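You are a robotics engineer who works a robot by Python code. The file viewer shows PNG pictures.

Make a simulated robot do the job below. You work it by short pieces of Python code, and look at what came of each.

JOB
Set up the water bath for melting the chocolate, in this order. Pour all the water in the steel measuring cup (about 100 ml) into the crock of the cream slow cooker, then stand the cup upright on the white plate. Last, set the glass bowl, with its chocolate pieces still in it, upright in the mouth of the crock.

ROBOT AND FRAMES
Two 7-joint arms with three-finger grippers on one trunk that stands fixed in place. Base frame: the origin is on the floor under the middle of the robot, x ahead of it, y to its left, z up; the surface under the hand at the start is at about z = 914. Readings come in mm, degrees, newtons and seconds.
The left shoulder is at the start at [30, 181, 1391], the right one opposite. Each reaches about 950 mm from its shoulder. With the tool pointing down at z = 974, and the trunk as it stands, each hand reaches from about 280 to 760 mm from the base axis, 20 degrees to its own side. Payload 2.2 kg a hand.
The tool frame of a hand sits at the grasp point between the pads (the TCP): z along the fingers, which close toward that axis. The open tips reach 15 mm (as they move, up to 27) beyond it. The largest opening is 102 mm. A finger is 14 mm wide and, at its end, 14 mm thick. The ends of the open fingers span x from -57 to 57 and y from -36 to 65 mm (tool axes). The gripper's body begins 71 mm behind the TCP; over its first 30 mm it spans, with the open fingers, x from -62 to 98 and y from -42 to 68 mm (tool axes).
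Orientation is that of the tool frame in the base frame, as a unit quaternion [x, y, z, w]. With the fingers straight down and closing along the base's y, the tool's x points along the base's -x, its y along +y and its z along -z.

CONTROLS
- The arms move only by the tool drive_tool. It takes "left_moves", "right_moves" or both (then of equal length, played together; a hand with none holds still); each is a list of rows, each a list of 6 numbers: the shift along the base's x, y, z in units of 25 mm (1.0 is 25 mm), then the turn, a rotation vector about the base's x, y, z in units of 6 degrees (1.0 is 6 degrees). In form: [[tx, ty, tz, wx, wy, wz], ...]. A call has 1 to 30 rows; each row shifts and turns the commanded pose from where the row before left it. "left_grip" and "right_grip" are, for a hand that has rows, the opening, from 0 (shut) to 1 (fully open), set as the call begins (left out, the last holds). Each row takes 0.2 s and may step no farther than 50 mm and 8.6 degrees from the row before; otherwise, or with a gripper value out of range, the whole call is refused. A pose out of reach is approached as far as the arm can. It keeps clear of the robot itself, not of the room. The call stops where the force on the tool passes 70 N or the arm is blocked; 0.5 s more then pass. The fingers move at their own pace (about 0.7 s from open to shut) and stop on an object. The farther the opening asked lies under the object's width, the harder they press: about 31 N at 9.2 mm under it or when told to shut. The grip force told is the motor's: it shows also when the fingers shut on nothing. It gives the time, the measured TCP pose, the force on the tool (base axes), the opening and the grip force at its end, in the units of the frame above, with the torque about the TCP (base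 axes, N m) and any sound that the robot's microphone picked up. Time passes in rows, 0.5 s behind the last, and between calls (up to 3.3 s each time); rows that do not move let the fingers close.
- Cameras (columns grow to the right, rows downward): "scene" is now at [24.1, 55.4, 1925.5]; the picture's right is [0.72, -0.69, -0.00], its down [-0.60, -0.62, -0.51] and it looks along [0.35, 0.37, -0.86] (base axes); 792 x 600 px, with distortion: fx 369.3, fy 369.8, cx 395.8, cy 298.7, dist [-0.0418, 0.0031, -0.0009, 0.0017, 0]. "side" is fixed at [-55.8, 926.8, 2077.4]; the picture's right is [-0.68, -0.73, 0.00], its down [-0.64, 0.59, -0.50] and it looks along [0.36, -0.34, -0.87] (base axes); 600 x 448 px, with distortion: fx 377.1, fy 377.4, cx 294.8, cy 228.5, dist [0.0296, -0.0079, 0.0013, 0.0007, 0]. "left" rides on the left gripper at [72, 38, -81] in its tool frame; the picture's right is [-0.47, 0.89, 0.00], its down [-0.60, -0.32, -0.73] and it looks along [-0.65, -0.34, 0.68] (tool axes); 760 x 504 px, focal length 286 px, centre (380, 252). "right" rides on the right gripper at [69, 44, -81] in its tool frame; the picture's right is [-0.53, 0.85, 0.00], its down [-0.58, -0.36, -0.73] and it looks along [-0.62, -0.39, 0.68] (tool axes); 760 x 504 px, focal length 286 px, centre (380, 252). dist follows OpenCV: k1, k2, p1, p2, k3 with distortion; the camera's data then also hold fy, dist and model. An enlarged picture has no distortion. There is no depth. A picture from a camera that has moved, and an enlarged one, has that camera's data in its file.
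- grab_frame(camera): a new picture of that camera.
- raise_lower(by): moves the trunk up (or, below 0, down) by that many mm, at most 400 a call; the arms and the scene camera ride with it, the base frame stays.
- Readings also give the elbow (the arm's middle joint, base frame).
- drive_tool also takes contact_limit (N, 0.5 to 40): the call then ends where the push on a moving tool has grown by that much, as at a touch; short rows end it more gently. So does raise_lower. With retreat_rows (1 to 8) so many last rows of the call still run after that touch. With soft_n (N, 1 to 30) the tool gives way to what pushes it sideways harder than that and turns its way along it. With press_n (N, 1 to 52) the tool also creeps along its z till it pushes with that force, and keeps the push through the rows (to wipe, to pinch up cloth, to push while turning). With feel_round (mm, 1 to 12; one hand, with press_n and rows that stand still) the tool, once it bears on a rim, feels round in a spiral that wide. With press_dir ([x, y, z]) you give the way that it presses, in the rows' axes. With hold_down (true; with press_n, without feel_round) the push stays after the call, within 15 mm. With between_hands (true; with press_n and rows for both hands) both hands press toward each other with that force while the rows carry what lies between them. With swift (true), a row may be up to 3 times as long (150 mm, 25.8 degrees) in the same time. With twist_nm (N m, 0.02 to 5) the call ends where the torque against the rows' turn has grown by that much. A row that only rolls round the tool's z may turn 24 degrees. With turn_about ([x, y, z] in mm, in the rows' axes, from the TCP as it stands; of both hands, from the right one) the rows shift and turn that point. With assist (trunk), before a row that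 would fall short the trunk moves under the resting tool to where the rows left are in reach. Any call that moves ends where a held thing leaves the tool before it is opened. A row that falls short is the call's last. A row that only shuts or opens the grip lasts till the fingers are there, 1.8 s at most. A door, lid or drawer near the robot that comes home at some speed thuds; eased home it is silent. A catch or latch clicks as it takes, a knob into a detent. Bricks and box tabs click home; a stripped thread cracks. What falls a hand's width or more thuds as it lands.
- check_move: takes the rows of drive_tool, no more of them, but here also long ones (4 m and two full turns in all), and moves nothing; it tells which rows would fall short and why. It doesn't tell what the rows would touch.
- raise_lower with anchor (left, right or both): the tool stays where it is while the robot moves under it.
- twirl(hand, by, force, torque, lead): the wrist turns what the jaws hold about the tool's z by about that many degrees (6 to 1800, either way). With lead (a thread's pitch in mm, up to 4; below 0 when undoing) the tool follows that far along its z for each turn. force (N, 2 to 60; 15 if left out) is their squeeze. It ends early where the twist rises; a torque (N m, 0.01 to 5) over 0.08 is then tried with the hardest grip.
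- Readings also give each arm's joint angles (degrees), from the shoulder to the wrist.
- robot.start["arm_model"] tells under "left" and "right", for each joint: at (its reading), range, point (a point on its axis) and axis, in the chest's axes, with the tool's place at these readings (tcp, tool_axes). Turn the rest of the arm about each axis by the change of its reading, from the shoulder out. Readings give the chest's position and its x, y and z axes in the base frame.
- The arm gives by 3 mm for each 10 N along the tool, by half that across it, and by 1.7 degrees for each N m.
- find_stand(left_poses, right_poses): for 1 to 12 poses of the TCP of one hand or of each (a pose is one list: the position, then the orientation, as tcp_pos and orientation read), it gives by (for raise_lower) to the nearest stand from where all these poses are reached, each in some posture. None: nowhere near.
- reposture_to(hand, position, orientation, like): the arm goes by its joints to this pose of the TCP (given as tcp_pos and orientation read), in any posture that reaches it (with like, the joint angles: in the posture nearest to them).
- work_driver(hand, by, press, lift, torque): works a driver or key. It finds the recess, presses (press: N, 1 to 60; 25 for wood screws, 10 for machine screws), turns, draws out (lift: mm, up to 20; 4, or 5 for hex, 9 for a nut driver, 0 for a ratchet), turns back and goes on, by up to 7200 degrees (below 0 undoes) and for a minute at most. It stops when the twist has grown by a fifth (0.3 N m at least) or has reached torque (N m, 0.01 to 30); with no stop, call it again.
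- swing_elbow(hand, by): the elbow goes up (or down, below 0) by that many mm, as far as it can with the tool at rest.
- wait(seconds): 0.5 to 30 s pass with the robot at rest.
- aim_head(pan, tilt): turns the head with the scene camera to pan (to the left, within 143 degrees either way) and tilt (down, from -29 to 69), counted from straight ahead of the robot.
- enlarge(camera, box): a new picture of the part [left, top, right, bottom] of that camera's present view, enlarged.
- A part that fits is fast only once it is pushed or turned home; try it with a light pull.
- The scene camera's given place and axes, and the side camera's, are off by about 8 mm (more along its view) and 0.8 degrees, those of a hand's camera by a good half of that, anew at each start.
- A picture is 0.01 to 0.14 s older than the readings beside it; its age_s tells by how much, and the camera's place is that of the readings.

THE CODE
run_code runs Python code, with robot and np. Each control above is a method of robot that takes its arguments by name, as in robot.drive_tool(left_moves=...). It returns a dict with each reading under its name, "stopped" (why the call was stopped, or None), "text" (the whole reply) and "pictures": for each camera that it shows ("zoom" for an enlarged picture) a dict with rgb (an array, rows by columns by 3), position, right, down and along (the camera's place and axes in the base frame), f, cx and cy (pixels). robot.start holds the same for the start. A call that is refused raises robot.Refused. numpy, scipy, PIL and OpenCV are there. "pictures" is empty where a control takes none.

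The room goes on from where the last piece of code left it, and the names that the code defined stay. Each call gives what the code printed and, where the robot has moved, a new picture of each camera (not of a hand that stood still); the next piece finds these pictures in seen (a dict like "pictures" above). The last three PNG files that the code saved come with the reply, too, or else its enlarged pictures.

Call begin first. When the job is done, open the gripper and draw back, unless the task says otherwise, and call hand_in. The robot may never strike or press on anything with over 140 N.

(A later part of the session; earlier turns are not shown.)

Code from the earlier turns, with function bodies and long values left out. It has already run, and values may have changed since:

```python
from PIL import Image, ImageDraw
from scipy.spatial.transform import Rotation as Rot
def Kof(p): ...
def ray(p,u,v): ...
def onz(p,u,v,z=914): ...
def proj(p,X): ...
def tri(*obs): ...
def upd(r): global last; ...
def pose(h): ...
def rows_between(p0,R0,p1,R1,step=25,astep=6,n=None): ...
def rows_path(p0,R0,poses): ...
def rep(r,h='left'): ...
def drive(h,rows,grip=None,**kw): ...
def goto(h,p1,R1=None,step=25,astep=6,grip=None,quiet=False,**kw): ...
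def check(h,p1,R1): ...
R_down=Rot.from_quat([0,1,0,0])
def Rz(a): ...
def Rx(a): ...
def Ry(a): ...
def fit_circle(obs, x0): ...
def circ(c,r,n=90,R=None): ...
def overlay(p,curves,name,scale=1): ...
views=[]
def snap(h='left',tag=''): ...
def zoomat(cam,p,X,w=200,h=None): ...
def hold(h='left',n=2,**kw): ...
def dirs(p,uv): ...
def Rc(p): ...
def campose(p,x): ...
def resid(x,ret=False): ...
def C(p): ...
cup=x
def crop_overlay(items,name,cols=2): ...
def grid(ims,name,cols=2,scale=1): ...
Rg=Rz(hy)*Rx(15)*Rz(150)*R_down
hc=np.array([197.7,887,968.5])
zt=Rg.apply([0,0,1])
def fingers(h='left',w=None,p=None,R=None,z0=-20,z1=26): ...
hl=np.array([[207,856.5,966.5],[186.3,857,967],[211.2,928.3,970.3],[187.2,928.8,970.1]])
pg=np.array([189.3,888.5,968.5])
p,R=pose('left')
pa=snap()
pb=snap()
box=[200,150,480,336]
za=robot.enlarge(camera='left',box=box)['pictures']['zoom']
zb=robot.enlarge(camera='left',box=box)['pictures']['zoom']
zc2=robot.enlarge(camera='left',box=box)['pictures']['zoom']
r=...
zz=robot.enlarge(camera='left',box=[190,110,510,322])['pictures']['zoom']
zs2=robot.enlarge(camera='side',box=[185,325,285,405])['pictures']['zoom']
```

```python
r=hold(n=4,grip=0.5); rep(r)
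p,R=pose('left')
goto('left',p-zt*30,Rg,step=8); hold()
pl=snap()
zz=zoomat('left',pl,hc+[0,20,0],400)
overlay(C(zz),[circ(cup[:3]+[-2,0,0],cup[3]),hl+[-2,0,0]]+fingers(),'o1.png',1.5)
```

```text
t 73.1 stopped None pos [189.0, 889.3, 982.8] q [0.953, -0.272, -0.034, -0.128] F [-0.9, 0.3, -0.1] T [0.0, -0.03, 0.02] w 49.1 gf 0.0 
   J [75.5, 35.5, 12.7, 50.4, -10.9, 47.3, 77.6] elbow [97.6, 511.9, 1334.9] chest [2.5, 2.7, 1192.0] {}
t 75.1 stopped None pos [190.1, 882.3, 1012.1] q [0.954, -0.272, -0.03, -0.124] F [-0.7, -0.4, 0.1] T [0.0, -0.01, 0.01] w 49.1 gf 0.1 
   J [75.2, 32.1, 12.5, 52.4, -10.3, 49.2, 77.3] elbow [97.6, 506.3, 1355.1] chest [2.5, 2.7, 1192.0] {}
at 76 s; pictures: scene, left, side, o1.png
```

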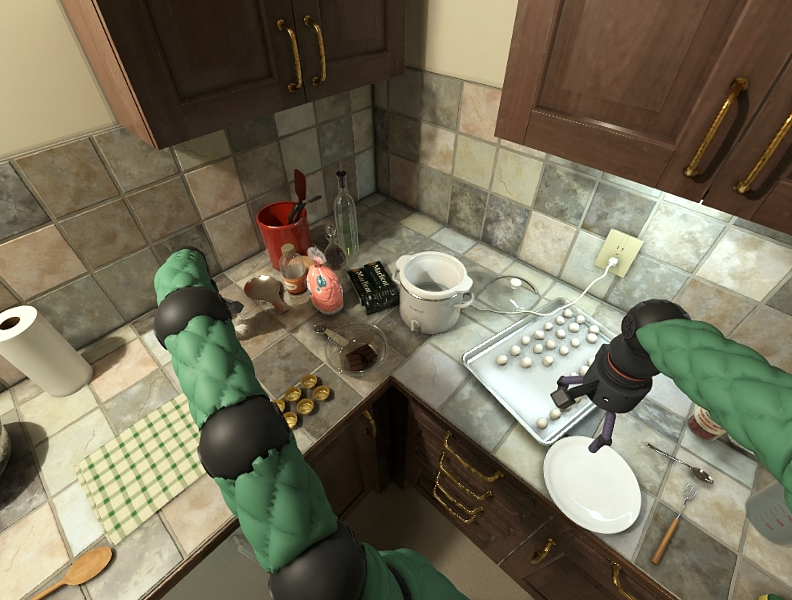

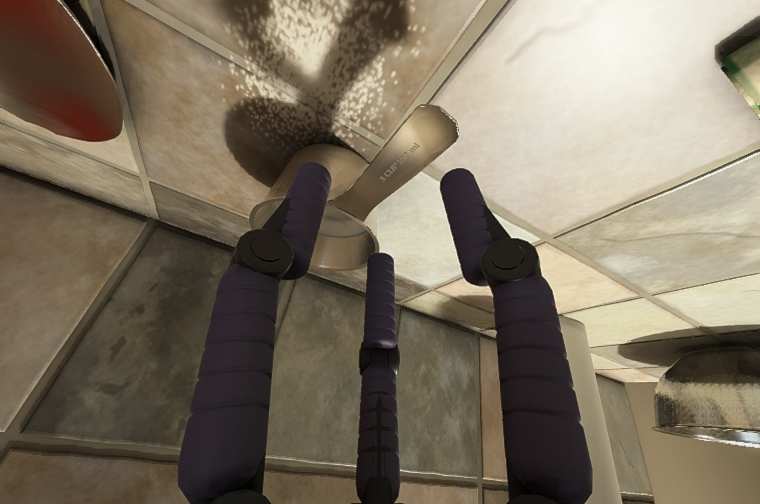

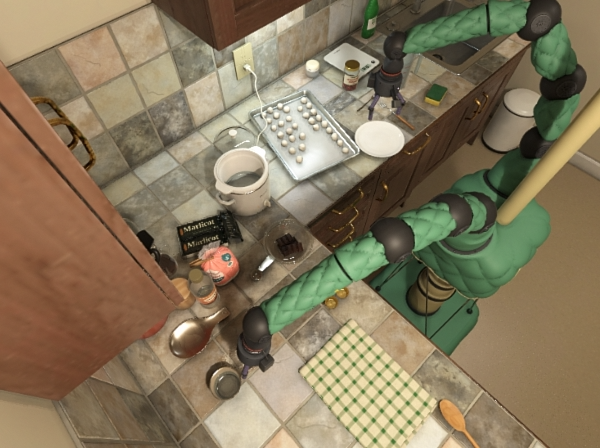

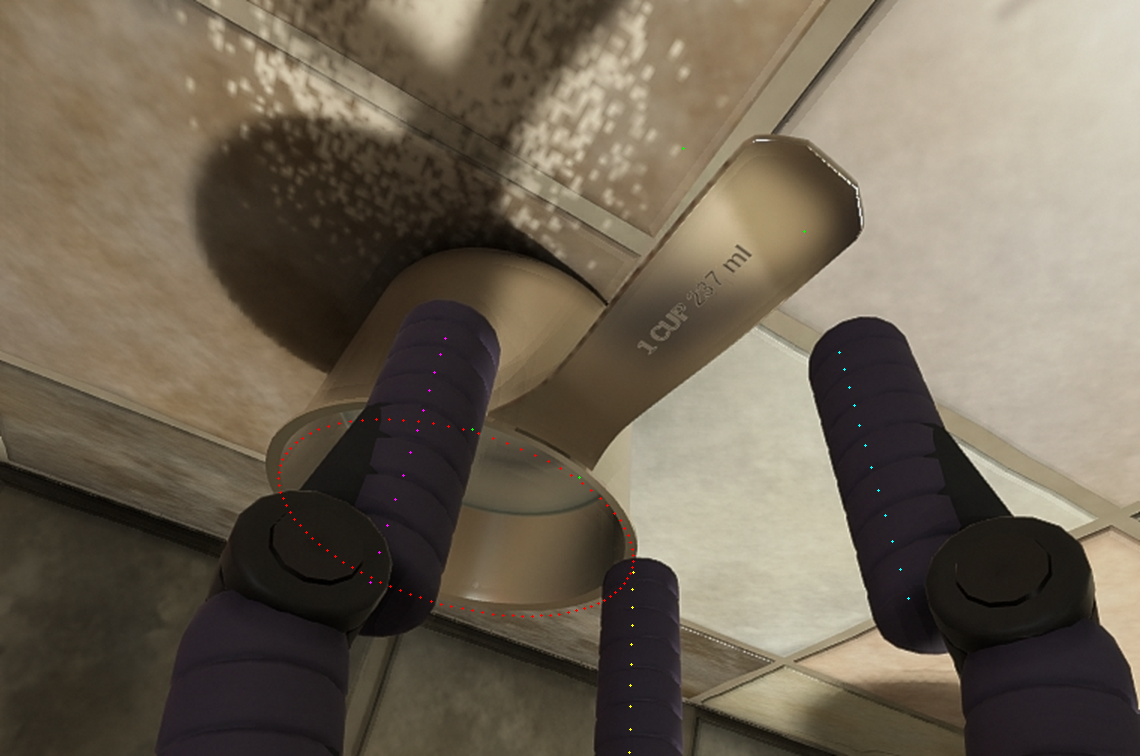

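```python
for p in views:
    tp,tR=p['tool']; print(tR.inv().apply(p['position']-tp), tR.inv().apply(p['right']), tR.inv().apply(p['along']))
q=C(zz)
for n,(u,v),z in [('tip +x',(748,142),967),('tip -x',(861,232),967),('root +x',(487,418),970),('root -x',(591,468),970),('mid +x',(608,305),969),('mid -x',(720,355),969),('tipend',(833,158),967)]:
    print(n,onz(q,u/1.5,v/1.5,z))
```

```text
[ 73.118  37.861 -81.177] [-0.464  0.886 -0.   ] [-0.648 -0.339  0.682]
[ 72.036  37.997 -82.228] [-0.466  0.885 -0.003] [-0.648 -0.339  0.682]
[ 73.676  38.795 -81.369] [-0.461  0.888  0.   ] [-0.649 -0.337  0.682]
[ 74.252  37.863 -81.505] [-0.465  0.885  0.   ] [-0.647 -0.34   0.683]
[ 71.577  37.281 -82.687] [-0.467  0.884 -0.002] [-0.646 -0.34   0.683]
[ 72.978  39.288 -81.437] [-0.468  0.884 -0.002] [-0.646 -0.34   0.683]
[ 73.958  36.848 -83.3  ] [-0.465  0.886  0.003] [-0.648 -0.342  0.681]
[ 72.781  38.403 -80.543] [-0.466  0.885 -0.002] [-0.648 -0.339  0.682]
[ 72.172  38.219 -79.587] [-0.466  0.885 -0.001] [-0.648 -0.34   0.682]
[ 72.946  37.131 -81.658] [-0.468  0.884  0.002] [-0.645 -0.344  0.682]
[ 74.004  39.091 -83.589] [-0.466  0.885 -0.003] [-0.646 -0.339  0.684]
[ 73.79   39.407 -83.609] [-0.467  0.884  0.001] [-0.645 -0.341  0.684]
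[ 73.002  38.687 -79.839] [-0.466  0.885 -0.001] [-0.647 -0.34   0.682]
[ 74.419  39.02  -82.658] [-0.465  0.885 -0.   ] [-0.649 -0.34   0.68 ]
tip +x [198.7  850.65 967.  ]
tip -x [177.903 852.503 967.   ]
root +x [207.93  923.305 970.   ]
root -x [184.602 924.358 970.   ]
mid +x [201.507 884.405 969.   ]
mid -x [181.154 882.558 969.   ]
tipend [188.397 846.205 967.   ]
at 76 s; pictures: none, as the robot has not moved
```

```python
hy=-6.3
Rg=Rz(hy)*Rx(15)*Rz(150)*R_down; zt=Rg.apply([0,0,1]); hx=Rz(hy).apply([1,0,0])
hc=np.array([191.6,883,966]); pg=hc-5.7*hx
goto('left',pg-zt*40,Rg,step=5,astep=2)
goto('left',pg,Rg,step=5,contact_limit=4)
r=hold(n=3,grip=0.36); rep(r)
r=hold(n=5,grip=0.0); rep(r)
za=robot.enlarge(camera='left',box=box)['pictures']['zoom']; pose_grasp=pose('left')
ims=[za['rgb']]
for i in range(3):
    r=drive('left',[[0,0,0.06,0,0,0]]*2+[[0]*6]*3); rep(r); print(r.get('left_mean force'))
    ims.append(robot.enlarge(camera='left',box=box)['pictures']['zoom']['rgb'])
    if r['left_gripper_force']<20: break
grid(ims,'g1.png')
```

```text
t 77.1 stopped None pos [184.7, 871.9, 1005.4] q [0.942, -0.311, -0.028, -0.127] F [-1.0, 0.0, 0.4] T [-0.01, -0.01, -0.02] w 49.1 gf 0.1 
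   J [75.9, 29.5, 14.4, 55.9, -9.1, 45.7, 71.6] elbow [93.1, 501.2, 1366.6] chest [2.5, 2.6, 1192.0] {}
t 79.8 stopped None pos [185.7, 884.2, 965.6] q [0.941, -0.31, -0.027, -0.13] F [0.4, 0.1, 0.3] T [0.01, 0.03, -0.02] w 49.1 gf 0.0 
   J [76.4, 34.9, 14.2, 52.3, -8.6, 43.9, 71.1] elbow [94.7, 517.3, 1334.2] chest [2.5, 2.7, 1192.0] {}
t 81.0 stopped None pos [185.1, 884.3, 965.8] q [0.941, -0.31, -0.027, -0.13] F [0.2, 0.2, 0.2] T [0.02, 0.01, -0.02] w 33.9 gf 0.1 
   J [76.5, 35.1, 14.1, 52.0, -8.6, 44.1, 71.0] elbow [94.5, 517.2, 1332.0] chest [2.5, 2.7, 1192.0] {}
t 82.6 stopped None pos [185.5, 883.9, 965.7] q [0.941, -0.31, -0.027, -0.13] F [0.0, -1.2, 0.2] T [0.01, -0.02, 0.01] w 28.4 gf 31.1 
   J [76.4, 35.1, 14.1, 52.0, -8.6, 44.2, 71.1] elbow [94.5, 517.2, 1332.0] chest [2.5, 2.6, 1192.0] {}
t 83.7 stopped None pos [184.3, 884.8, 969.0] q [0.942, -0.311, -0.026, -0.127] F [0.4, -0.6, -1.9] T [-0.15, 0.0, 0.02] w 27.8 gf 31.1 
   J [76.4, 35.1, 13.8, 51.9, -8.6, 44.8, 71.0] elbow [92.7, 515.6, 1335.8] chest [2.5, 3.0, 1192.0] {}
[0.14, -0.18, -1.62]
t 84.8 stopped None pos [185.8, 884.8, 971.7] q [0.942, -0.311, -0.026, -0.127] F [0.7, -0.1, -1.7] T [-0.15, 0.05, 0.0] w 27.8 gf 31.3 
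   J [76.3, 34.7, 13.9, 52.1, -8.6, 44.9, 71.1] elbow [92.9, 517.5, 1337.0] chest [2.5, 3.0, 1192.0] {}
[-0.47, -0.19, -1.92]
t 85.9 stopped None pos [186.1, 883.8, 974.4] q [0.942, -0.311, -0.026, -0.127] F [0.7, -0.5, -2.0] T [-0.13, 0.02, 0.0] w 27.8 gf 30.8 
   J [76.3, 34.3, 13.9, 52.4, -8.7, 45.0, 71.2] elbow [92.1, 515.0, 1341.8] chest [2.5, 3.0, 1192.0] {}
[0.29, -0.19, -1.9]
at 86 s; pictures: scene, left, side, g1.png
```

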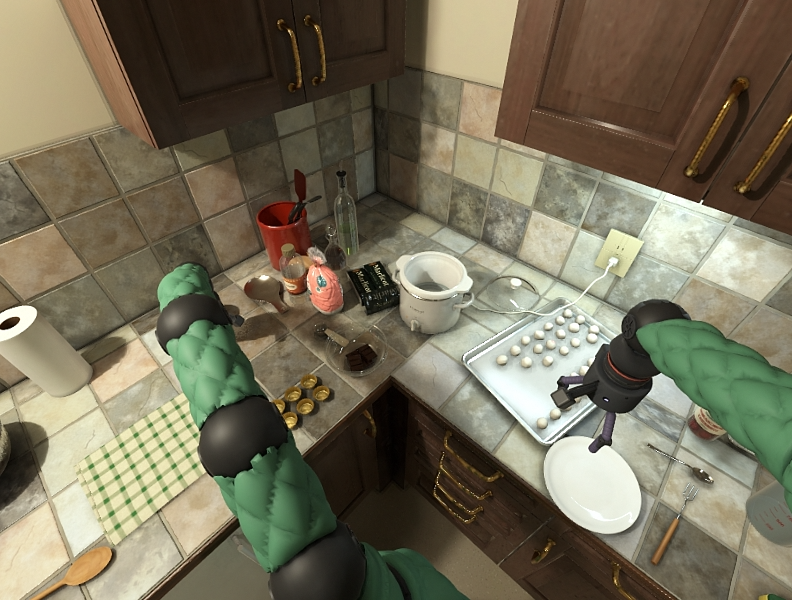

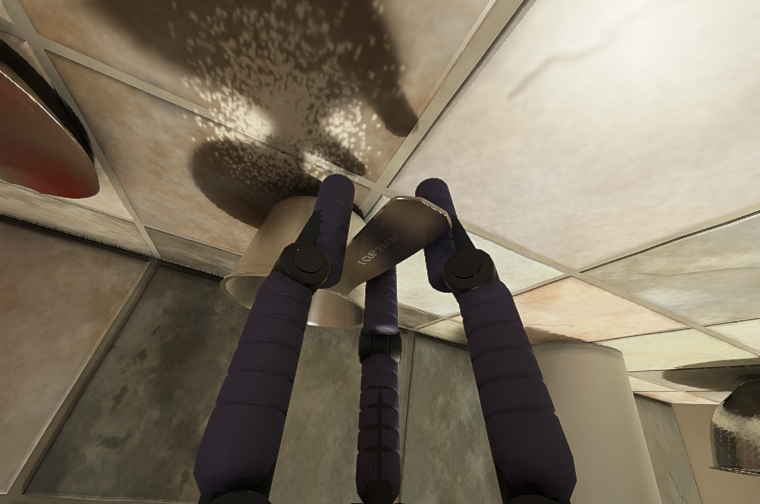

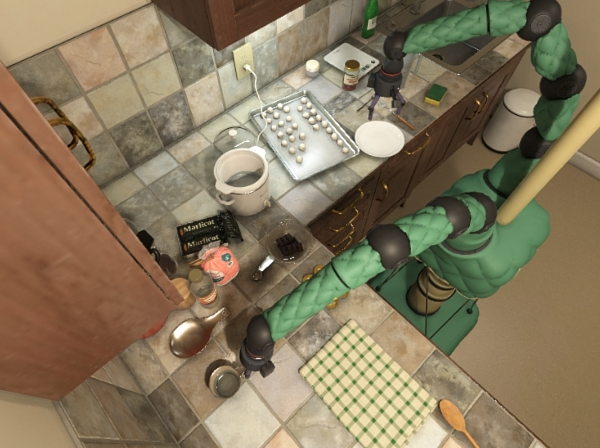

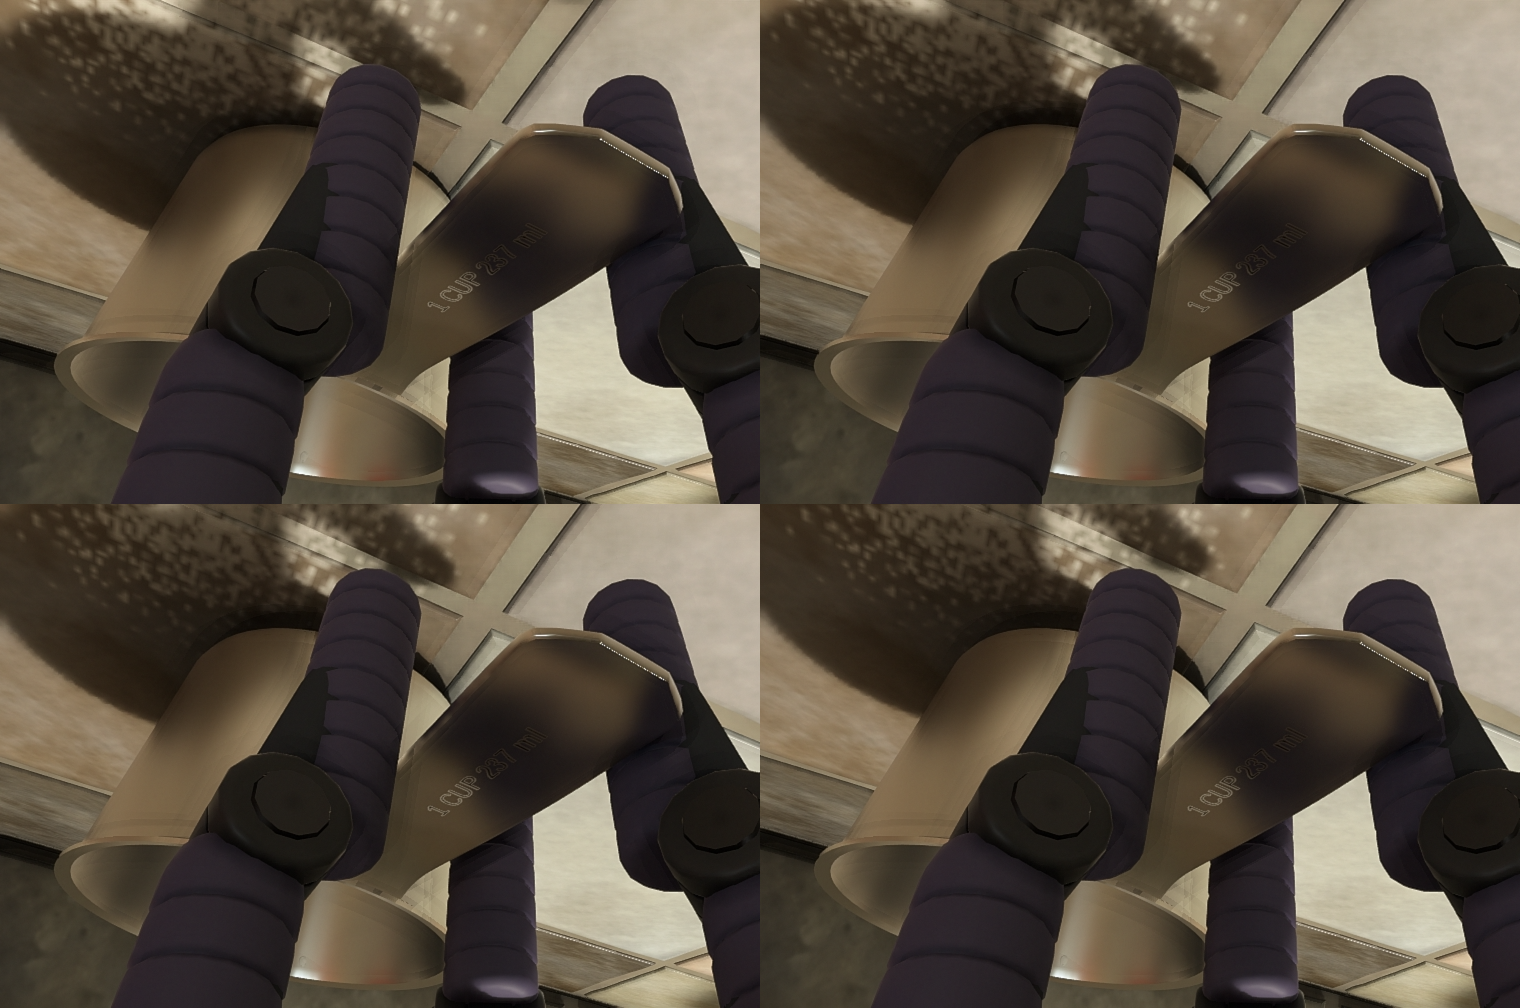

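```python
p,R=pose('left')
for k in range(3):
    r=drive('left',[[-0.02,-0.3,0,0,0,0]]*8+[[0]*6]*2); rep(r)
    if r['left_gripper_force']<20 or r['stopped']: break
else:
    zb=robot.enlarge(camera='left',box=box)['pictures']['zoom']
    r=drive('left',[[0,0,-0.05,0,0,0]]*9,contact_limit=2.5); rep(r)
    r=hold(n=4); rep(r); print(r.get('left_mean force'))
    zc2=robot.enlarge(camera='left',box=box)['pictures']['zoom']
    grid([zb['rgb'],zc2['rgb']],'g1.png')
```

```text
t 88.1 stopped None pos [180.6, 824.1, 976.2] q [0.942, -0.31, -0.025, -0.13] F [-0.3, -0.7, -1.7] T [-0.17, 0.05, -0.03] w 27.8 gf 30.6 
   J [75.5, 21.4, 21.2, 67.1, -10.8, 36.0, 74.5] elbow [86.4, 482.5, 1387.1] chest [2.5, 2.6, 1192.0] {}
t 90.1 stopped None pos [175.8, 764.5, 973.9] q [0.942, -0.31, -0.025, -0.13] F [-0.7, 0.0, -2.3] T [-0.11, 0.04, 0.0] w 27.8 gf 30.5 
   J [74.5, 11.3, 27.0, 79.0, -14.4, 28.9, 79.2] elbow [79.7, 448.5, 1420.3] chest [2.5, 2.3, 1192.0] {}
t 92.2 stopped None pos [173.2, 705.2, 976.2] q [0.942, -0.31, -0.025, -0.13] F [0.2, 0.2, -1.2] T [-0.12, 0.03, -0.01] w 27.8 gf 30.7 
   J [72.9, 1.8, 32.2, 89.3, -19.9, 23.5, 86.1] elbow [73.1, 417.6, 1451.3] chest [3.1, 1.5, 1190.7] {}
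t 94.6 stopped stopped in row 9 (left hand): the force on the tool changed by as much as was asked; the commanded pose now lies on the row's line, as far along as the tool got pos [172.5, 704.3, 965.2] q [0.942, -0.31, -0.025, -0.13] F [-0.4, 0.4, -1.9] T [-0.11, 0.03, -0.02] w 27.8 gf 30.9 
   J [73.0, 2.5, 32.8, 88.9, -20.6, 22.6, 87.0] elbow [73.2, 425.0, 1442.7] chest [3.1, 1.6, 1190.7] {}
t 95.9 stopped None pos [172.5, 704.3, 965.2] q [0.942, -0.308, -0.026, -0.13] F [-0.3, -0.5, -1.0] T [-0.02, 0.02, 0.02] w 27.8 gf 30.8 
   J [72.9, 2.5, 33.0, 88.7, -21.1, 22.7, 87.7] elbow [73.1, 422.0, 1442.0] chest [3.1, 1.4, 1190.7] {}
[0.38, -0.16, -0.72]
at 96 s; pictures: scene, left, side, g1.png
```

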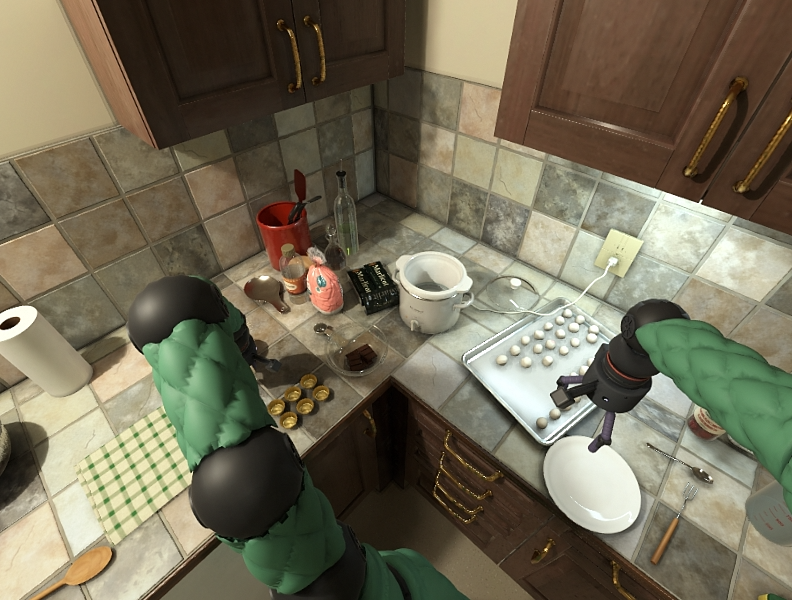

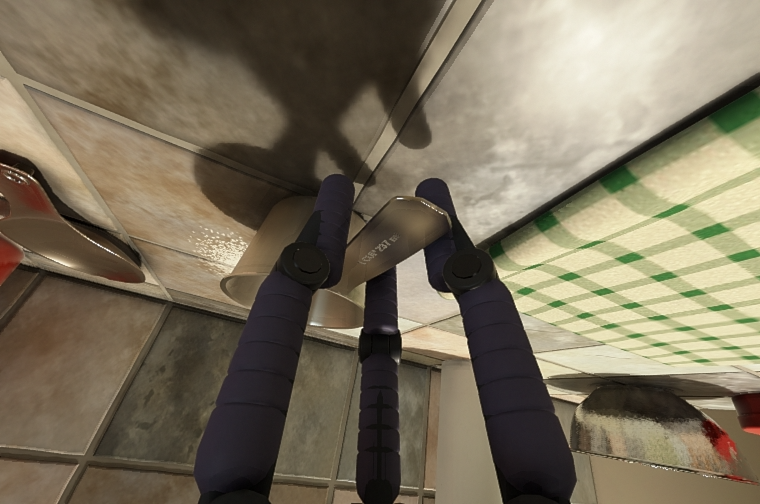

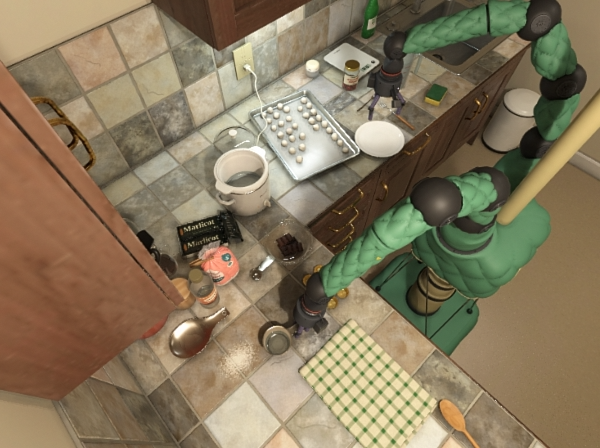

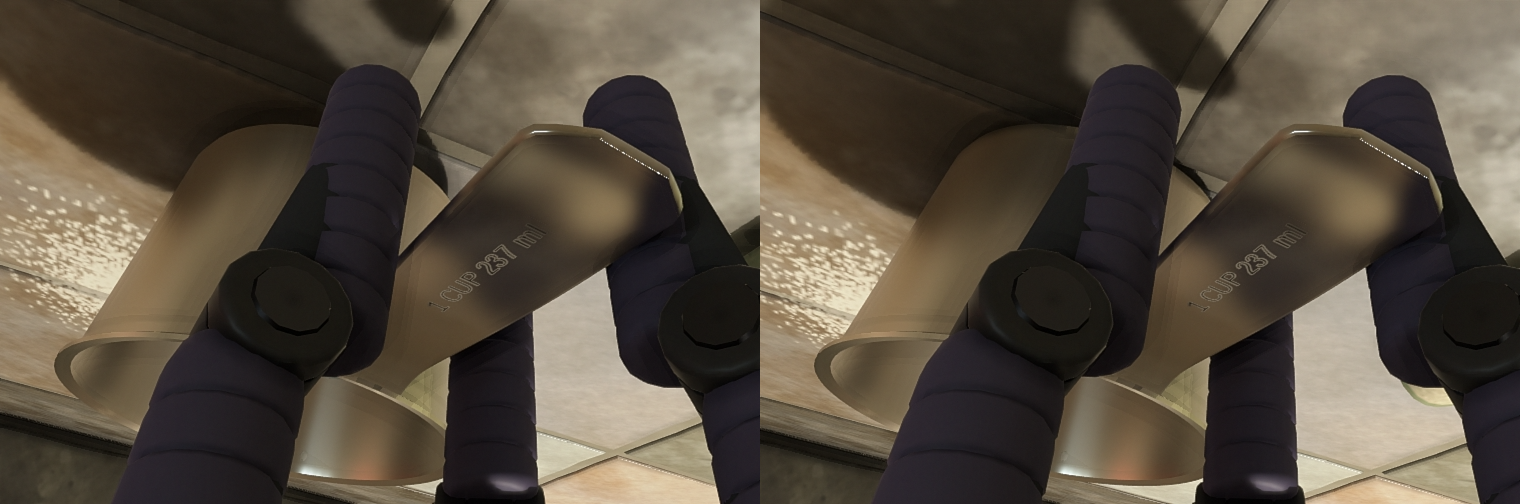

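```python
r=hold(n=4,grip=0.5); rep(r)
p,R=pose('left')
goto('left',p-zt*60,Rg,step=8)
cc=np.array([187.5,783.5,971.4])
Rb=Rz(114)*R_down
goto('left',[cc[0],cc[1]-30,1050],Rb,step=12,grip=1.0); hold()
pl=snap(); zq1=zoomat('left',pl,cc,260)
goto('left',[cc[0],cc[1],1010],Rb,step=8); hold()
pl=snap(); zq2=zoomat('left',pl,cc,330)
crop_overlay([(C(z),[circ(cc,42.3),circ([cc[0],cc[1],914],28)]+fingers(z1=15,z0=-30)) for z in (zq1,zq2)],'o1.png')
```

```text
t 97.5 stopped None pos [172.2, 704.1, 965.3] q [0.942, -0.307, -0.027, -0.129] F [0.3, 0.5, 0.4] T [0.01, 0.02, 0.0] w 49.2 gf 0.0 
   J [72.9, 2.5, 33.0, 88.7, -21.2, 22.8, 87.9] elbow [73.0, 423.6, 1440.9] chest [3.1, 1.4, 1190.7] {}
t 99.6 stopped None pos [172.1, 689.3, 1025.2] q [0.942, -0.307, -0.027, -0.129] F [-0.1, -0.2, -0.5] T [0.02, 0.02, -0.01] w 49.2 gf 0.0 
   J [71.7, -4.6, 30.7, 92.8, -18.8, 28.1, 85.9] elbow [61.9, 389.5, 1478.5] chest [3.0, 1.1, 1190.7] {}
t 101.2 stopped None pos [185.8, 754.6, 1048.3] q [0.837, -0.547, 0.004, -0.001] F [-1.2, -0.1, -1.0] T [-0.03, 0.01, -0.01] w 99.6 gf 0.0 
   J [73.2, 15.5, 16.9, 70.5, -6.2, 57.8, 42.9] elbow [85.3, 455.2, 1431.1] chest [3.4, 2.2, 1193.0] {}
t 103.5 stopped None pos [188.4, 784.0, 1010.8] q [0.838, -0.545, -0.001, 0.0] F [0.3, 0.7, 0.1] T [0.0, 0.01, 0.01] w 99.6 gf 0.1 
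   J [74.0, 23.5, 15.8, 63.8, -6.4, 57.6, 42.4] elbow [90.1, 484.2, 1398.1] chest [3.3, 2.1, 1193.0] {}
at 104 s; pictures: scene, left, side, o1.png
```

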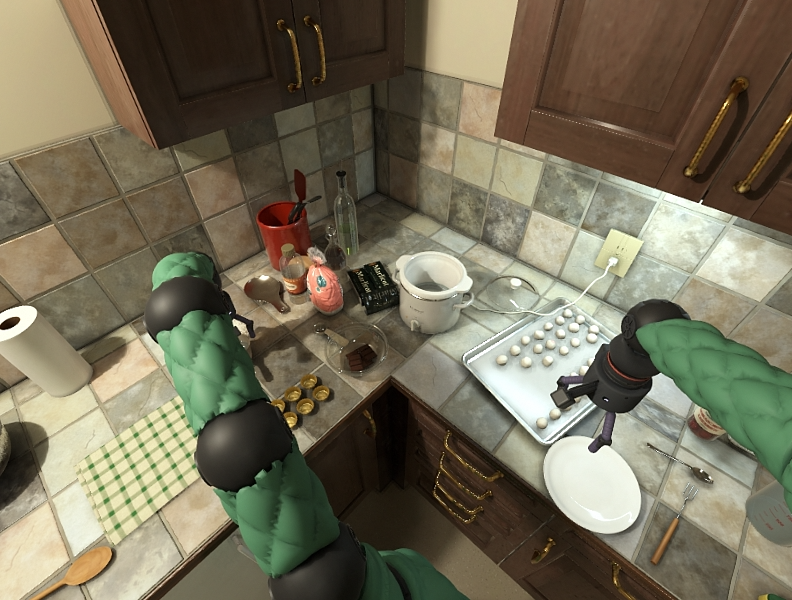

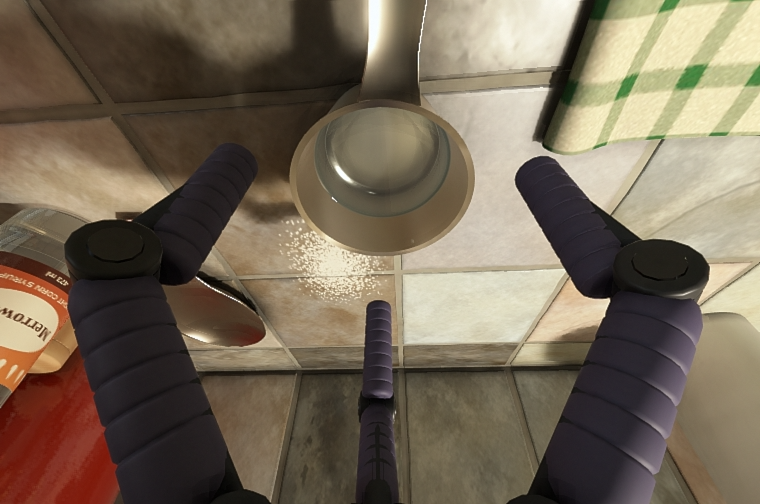

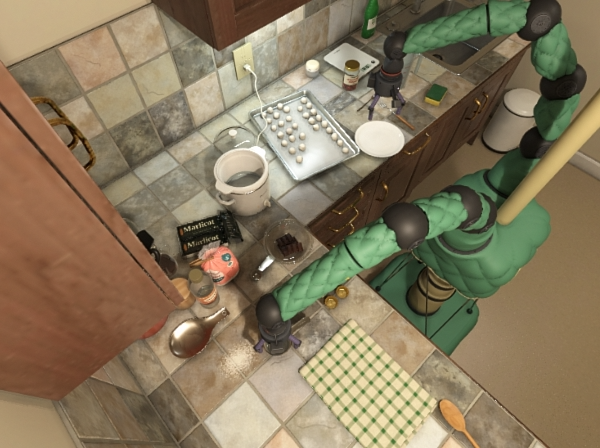

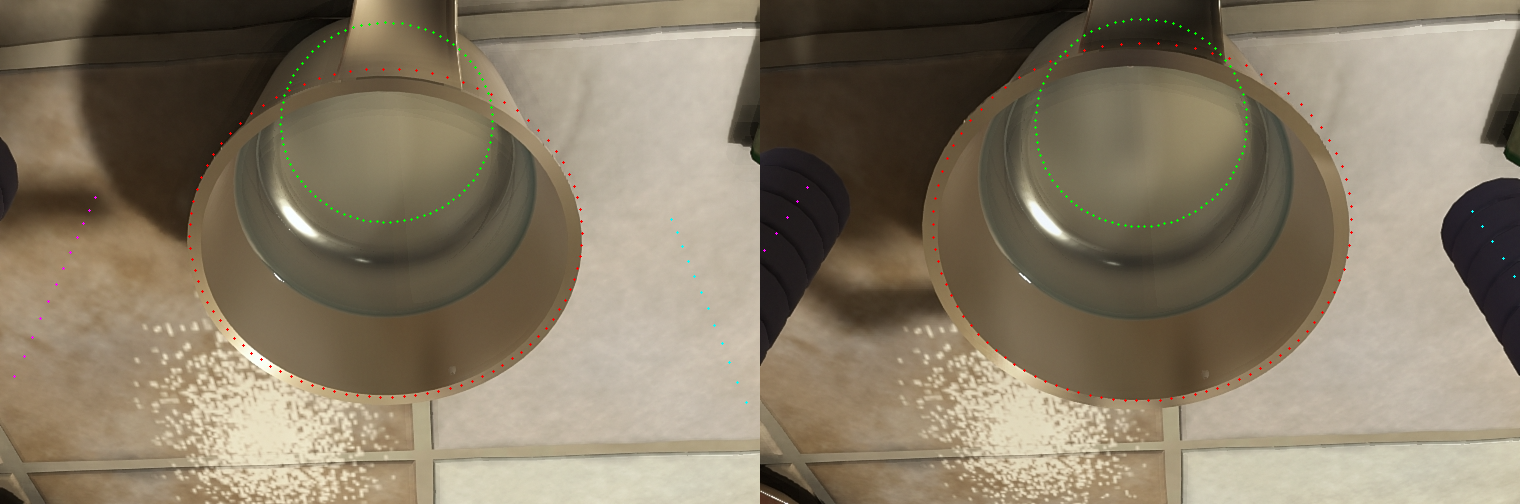

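```python
cc=np.array([188.3,785.5,971.4])
goto('left',[cc[0],cc[1],975],Rb,step=6,contact_limit=4)
goto('left',[cc[0],cc[1],944],Rb,step=5,contact_limit=4)
pa=snap()
r=hold(n=3,grip=0.89); rep(r)
r=hold(n=4,grip=0.79); rep(r)
pb=snap()
r=hold(n=4,grip=0.55); rep(r); print(r.get('left_mean force'))
pc=snap()
grid([pa['rgb'],pb['rgb'],pc['rgb']],'g1.png')
```

```text
t 105.8 stopped None pos [188.0, 784.2, 974.3] q [0.839, -0.543, 0.0, 0.001] F [0.6, -0.6, 0.0] T [-0.02, 0.0, 0.0] w 99.6 gf 0.0 
   J [74.4, 26.2, 17.0, 63.1, -6.6, 54.5, 42.8] elbow [93.7, 492.0, 1373.6] chest [3.3, 2.0, 1193.0] {}
t 107.6 stopped None pos [187.9, 785.7, 944.3] q [0.839, -0.543, 0.0, 0.001] F [0.5, -0.1, 0.4] T [0.0, 0.04, 0.01] w 99.6 gf 0.0 
   J [74.7, 28.9, 17.7, 62.0, -6.7, 52.2, 42.8] elbow [98.8, 500.9, 1357.1] chest [3.3, 2.1, 1193.0] {}
t 108.8 stopped None pos [188.1, 786.1, 944.3] q [0.837, -0.547, -0.001, 0.002] F [-0.2, 0.3, -0.5] T [0.03, -0.01, -0.01] w 88.3 gf 0.0 
   J [74.7, 29.1, 17.6, 61.8, -6.8, 52.4, 42.3] elbow [97.0, 501.2, 1358.4] chest [3.3, 2.0, 1193.0] {}
t 110.0 stopped None pos [187.9, 786.1, 944.5] q [0.837, -0.547, -0.001, 0.004] F [-0.3, -0.3, -0.1] T [-0.03, -0.04, 0.0] w 79.4 gf 3.2 
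   J [74.7, 29.1, 17.6, 61.7, -6.7, 52.5, 42.3] elbow [97.8, 500.6, 1355.1] chest [3.3, 1.9, 1193.0] {}
t 111.3 stopped None pos [188.6, 786.9, 944.1] q [0.837, -0.547, 0.0, 0.005] F [1.1, 0.4, 0.4] T [0.01, 0.03, 0.01] w 79.2 gf 27.8 
   J [74.7, 29.3, 17.5, 61.5, -6.8, 52.7, 42.3] elbow [95.4, 501.1, 1356.2] chest [3.4, 2.2, 1193.0] {}
[-0.32, -0.11, 0.22]
at 111 s; pictures: scene, left, side, g1.png
```

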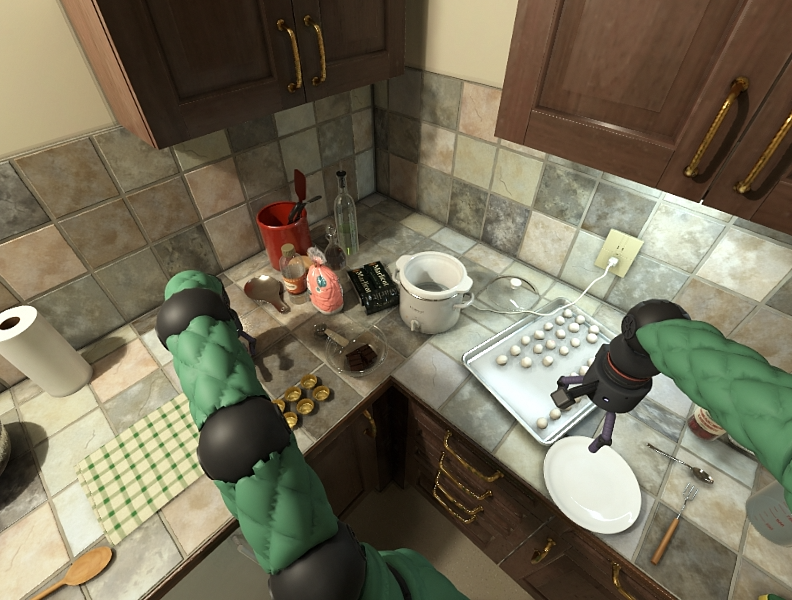

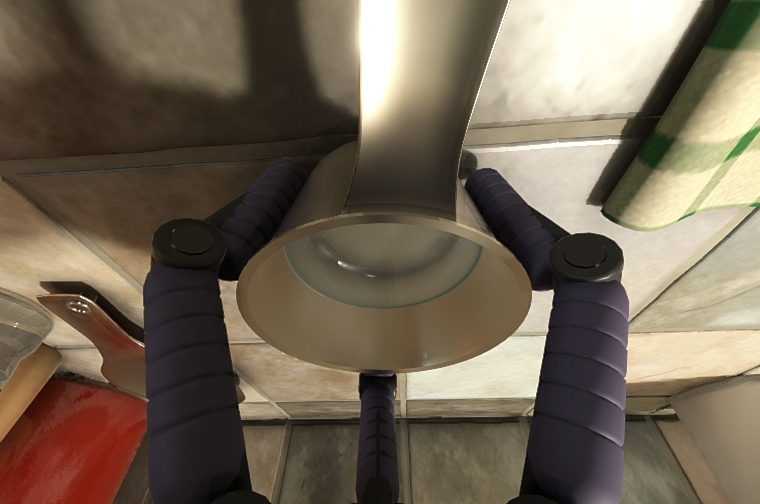

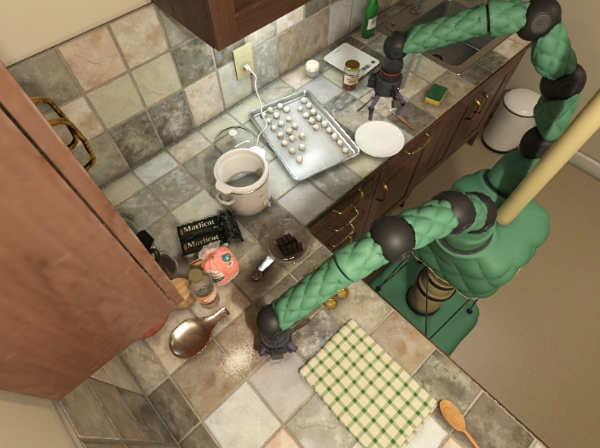

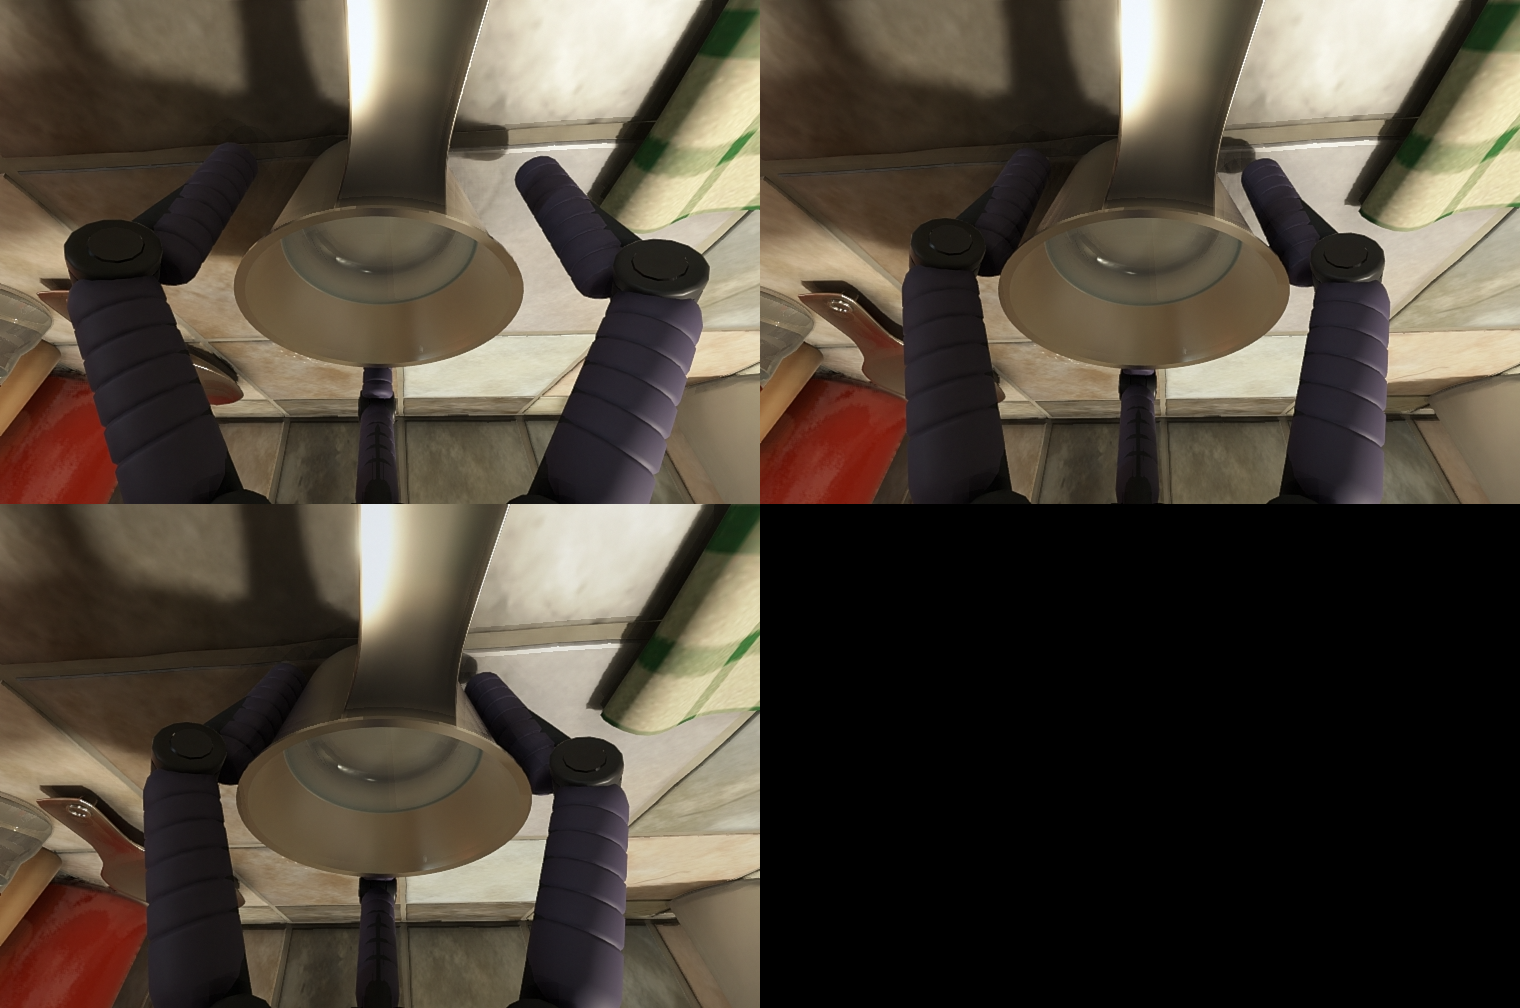

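```python
z_grasp=pose('left')[0][2]
ims=[pc['rgb']]
for dz in (6,10,10):
    r=drive('left',[[0,0,dz/25/4,0,0,0]]*4+[[0]*6]*4); rep(r); print(r.get('left_mean force'))
    if r['left_gripper_force']<15: break
ims.append(snap()['rgb']); grid(ims,'g1.png')
# pour model
lip_t=np.array([0,0,0.])
def lipvec(R,lam):  # lip point in tool frame for upright orientation R and azimuth lam
    return R.inv().apply(np.array([41*np.cos(np.radians(lam)),41*np.sin(np.radians(lam)),27.5]))
def pour_pose(psi,theta,lip):
    lam=psi+30; R0=Rz(psi)*R_down
    ax=np.array([-np.sin(np.radians(lam)),np.cos(np.radians(lam)),0])
    R=Rot.from_rotvec(ax*theta,degrees=True)*R0
    return np.array(lip)-R.apply(lipvec(R0,lam)),R
K=np.array([677.7,505.8,1083])
p0,R0=pose('left')
for psi in (130,145,160):
    lam=np.radians(psi+30); u=np.array([np.cos(lam),np.sin(lam),0])
    poses=[(p0+[0,0,180],R0),(np.array([450,560,1160]),Rz(psi)*R_down)]
    for th in (0,20,40,55,70,85,100,115):
        poses.append(pour_pose(psi,th,K+[0,0,75]+u*(0 if th>30 else 40)))
    rows=rows_path(p0,R0,poses)
    print(psi,robot.check_move(left_moves=rows)['text'])
```

```text
t 113.0 stopped None pos [188.3, 786.4, 949.9] q [0.837, -0.547, 0.0, 0.005] F [0.3, 0.4, -1.1] T [-0.03, -0.02, 0.0] w 79.2 gf 27.9 
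   J [74.6, 28.6, 17.4, 61.9, -6.8, 53.1, 42.3] elbow [97.3, 496.5, 1361.3] chest [3.4, 2.2, 1193.0] {}
[0.02, 0.11, -1.73]
t 114.7 stopped None pos [187.4, 786.4, 961.5] q [0.837, -0.547, 0.0, 0.005] F [0.5, -0.1, -1.6] T [-0.02, 0.03, -0.02] w 79.2 gf 27.2 
   J [74.5, 27.8, 17.0, 62.1, -6.7, 54.1, 42.3] elbow [94.8, 495.5, 1366.1] chest [3.4, 2.2, 1193.0] {}
[0.05, -0.28, -1.98]
t 116.4 stopped None pos [188.8, 786.8, 970.6] q [0.837, -0.547, 0.0, 0.005] F [-0.1, -0.3, -1.4] T [0.02, 0.06, -0.01] w 79.2 gf 27.3 
   J [74.4, 27.2, 16.7, 62.2, -6.7, 55.0, 42.3] elbow [95.1, 492.1, 1371.0] chest [3.4, 2.2, 1193.0] {}
[0.03, 0.26, -1.41]
130 left hand would fall short: row 3 (row 3: the arm is stretched; short by 22.0 mm and 0.0 degrees; another posture of the arm reaches the last pose; with assist the robot looks for a place from which the rows are in reach)
145 left hand would fall short: row 3 (row 3: the arm is stretched; short by 23.0 mm and 0.0 degrees; another posture of the arm reaches the last pose; with assist the robot looks for a place from which the rows are in reach)
160 left hand would fall short: row 3 (row 3: the arm is stretched; short by 24.0 mm and 0.0 degrees; another posture of the arm reaches the last pose; with assist the robot looks for a place from which the rows are in reach)
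at 116 s; pictures: scene, left, side, g1.png
```

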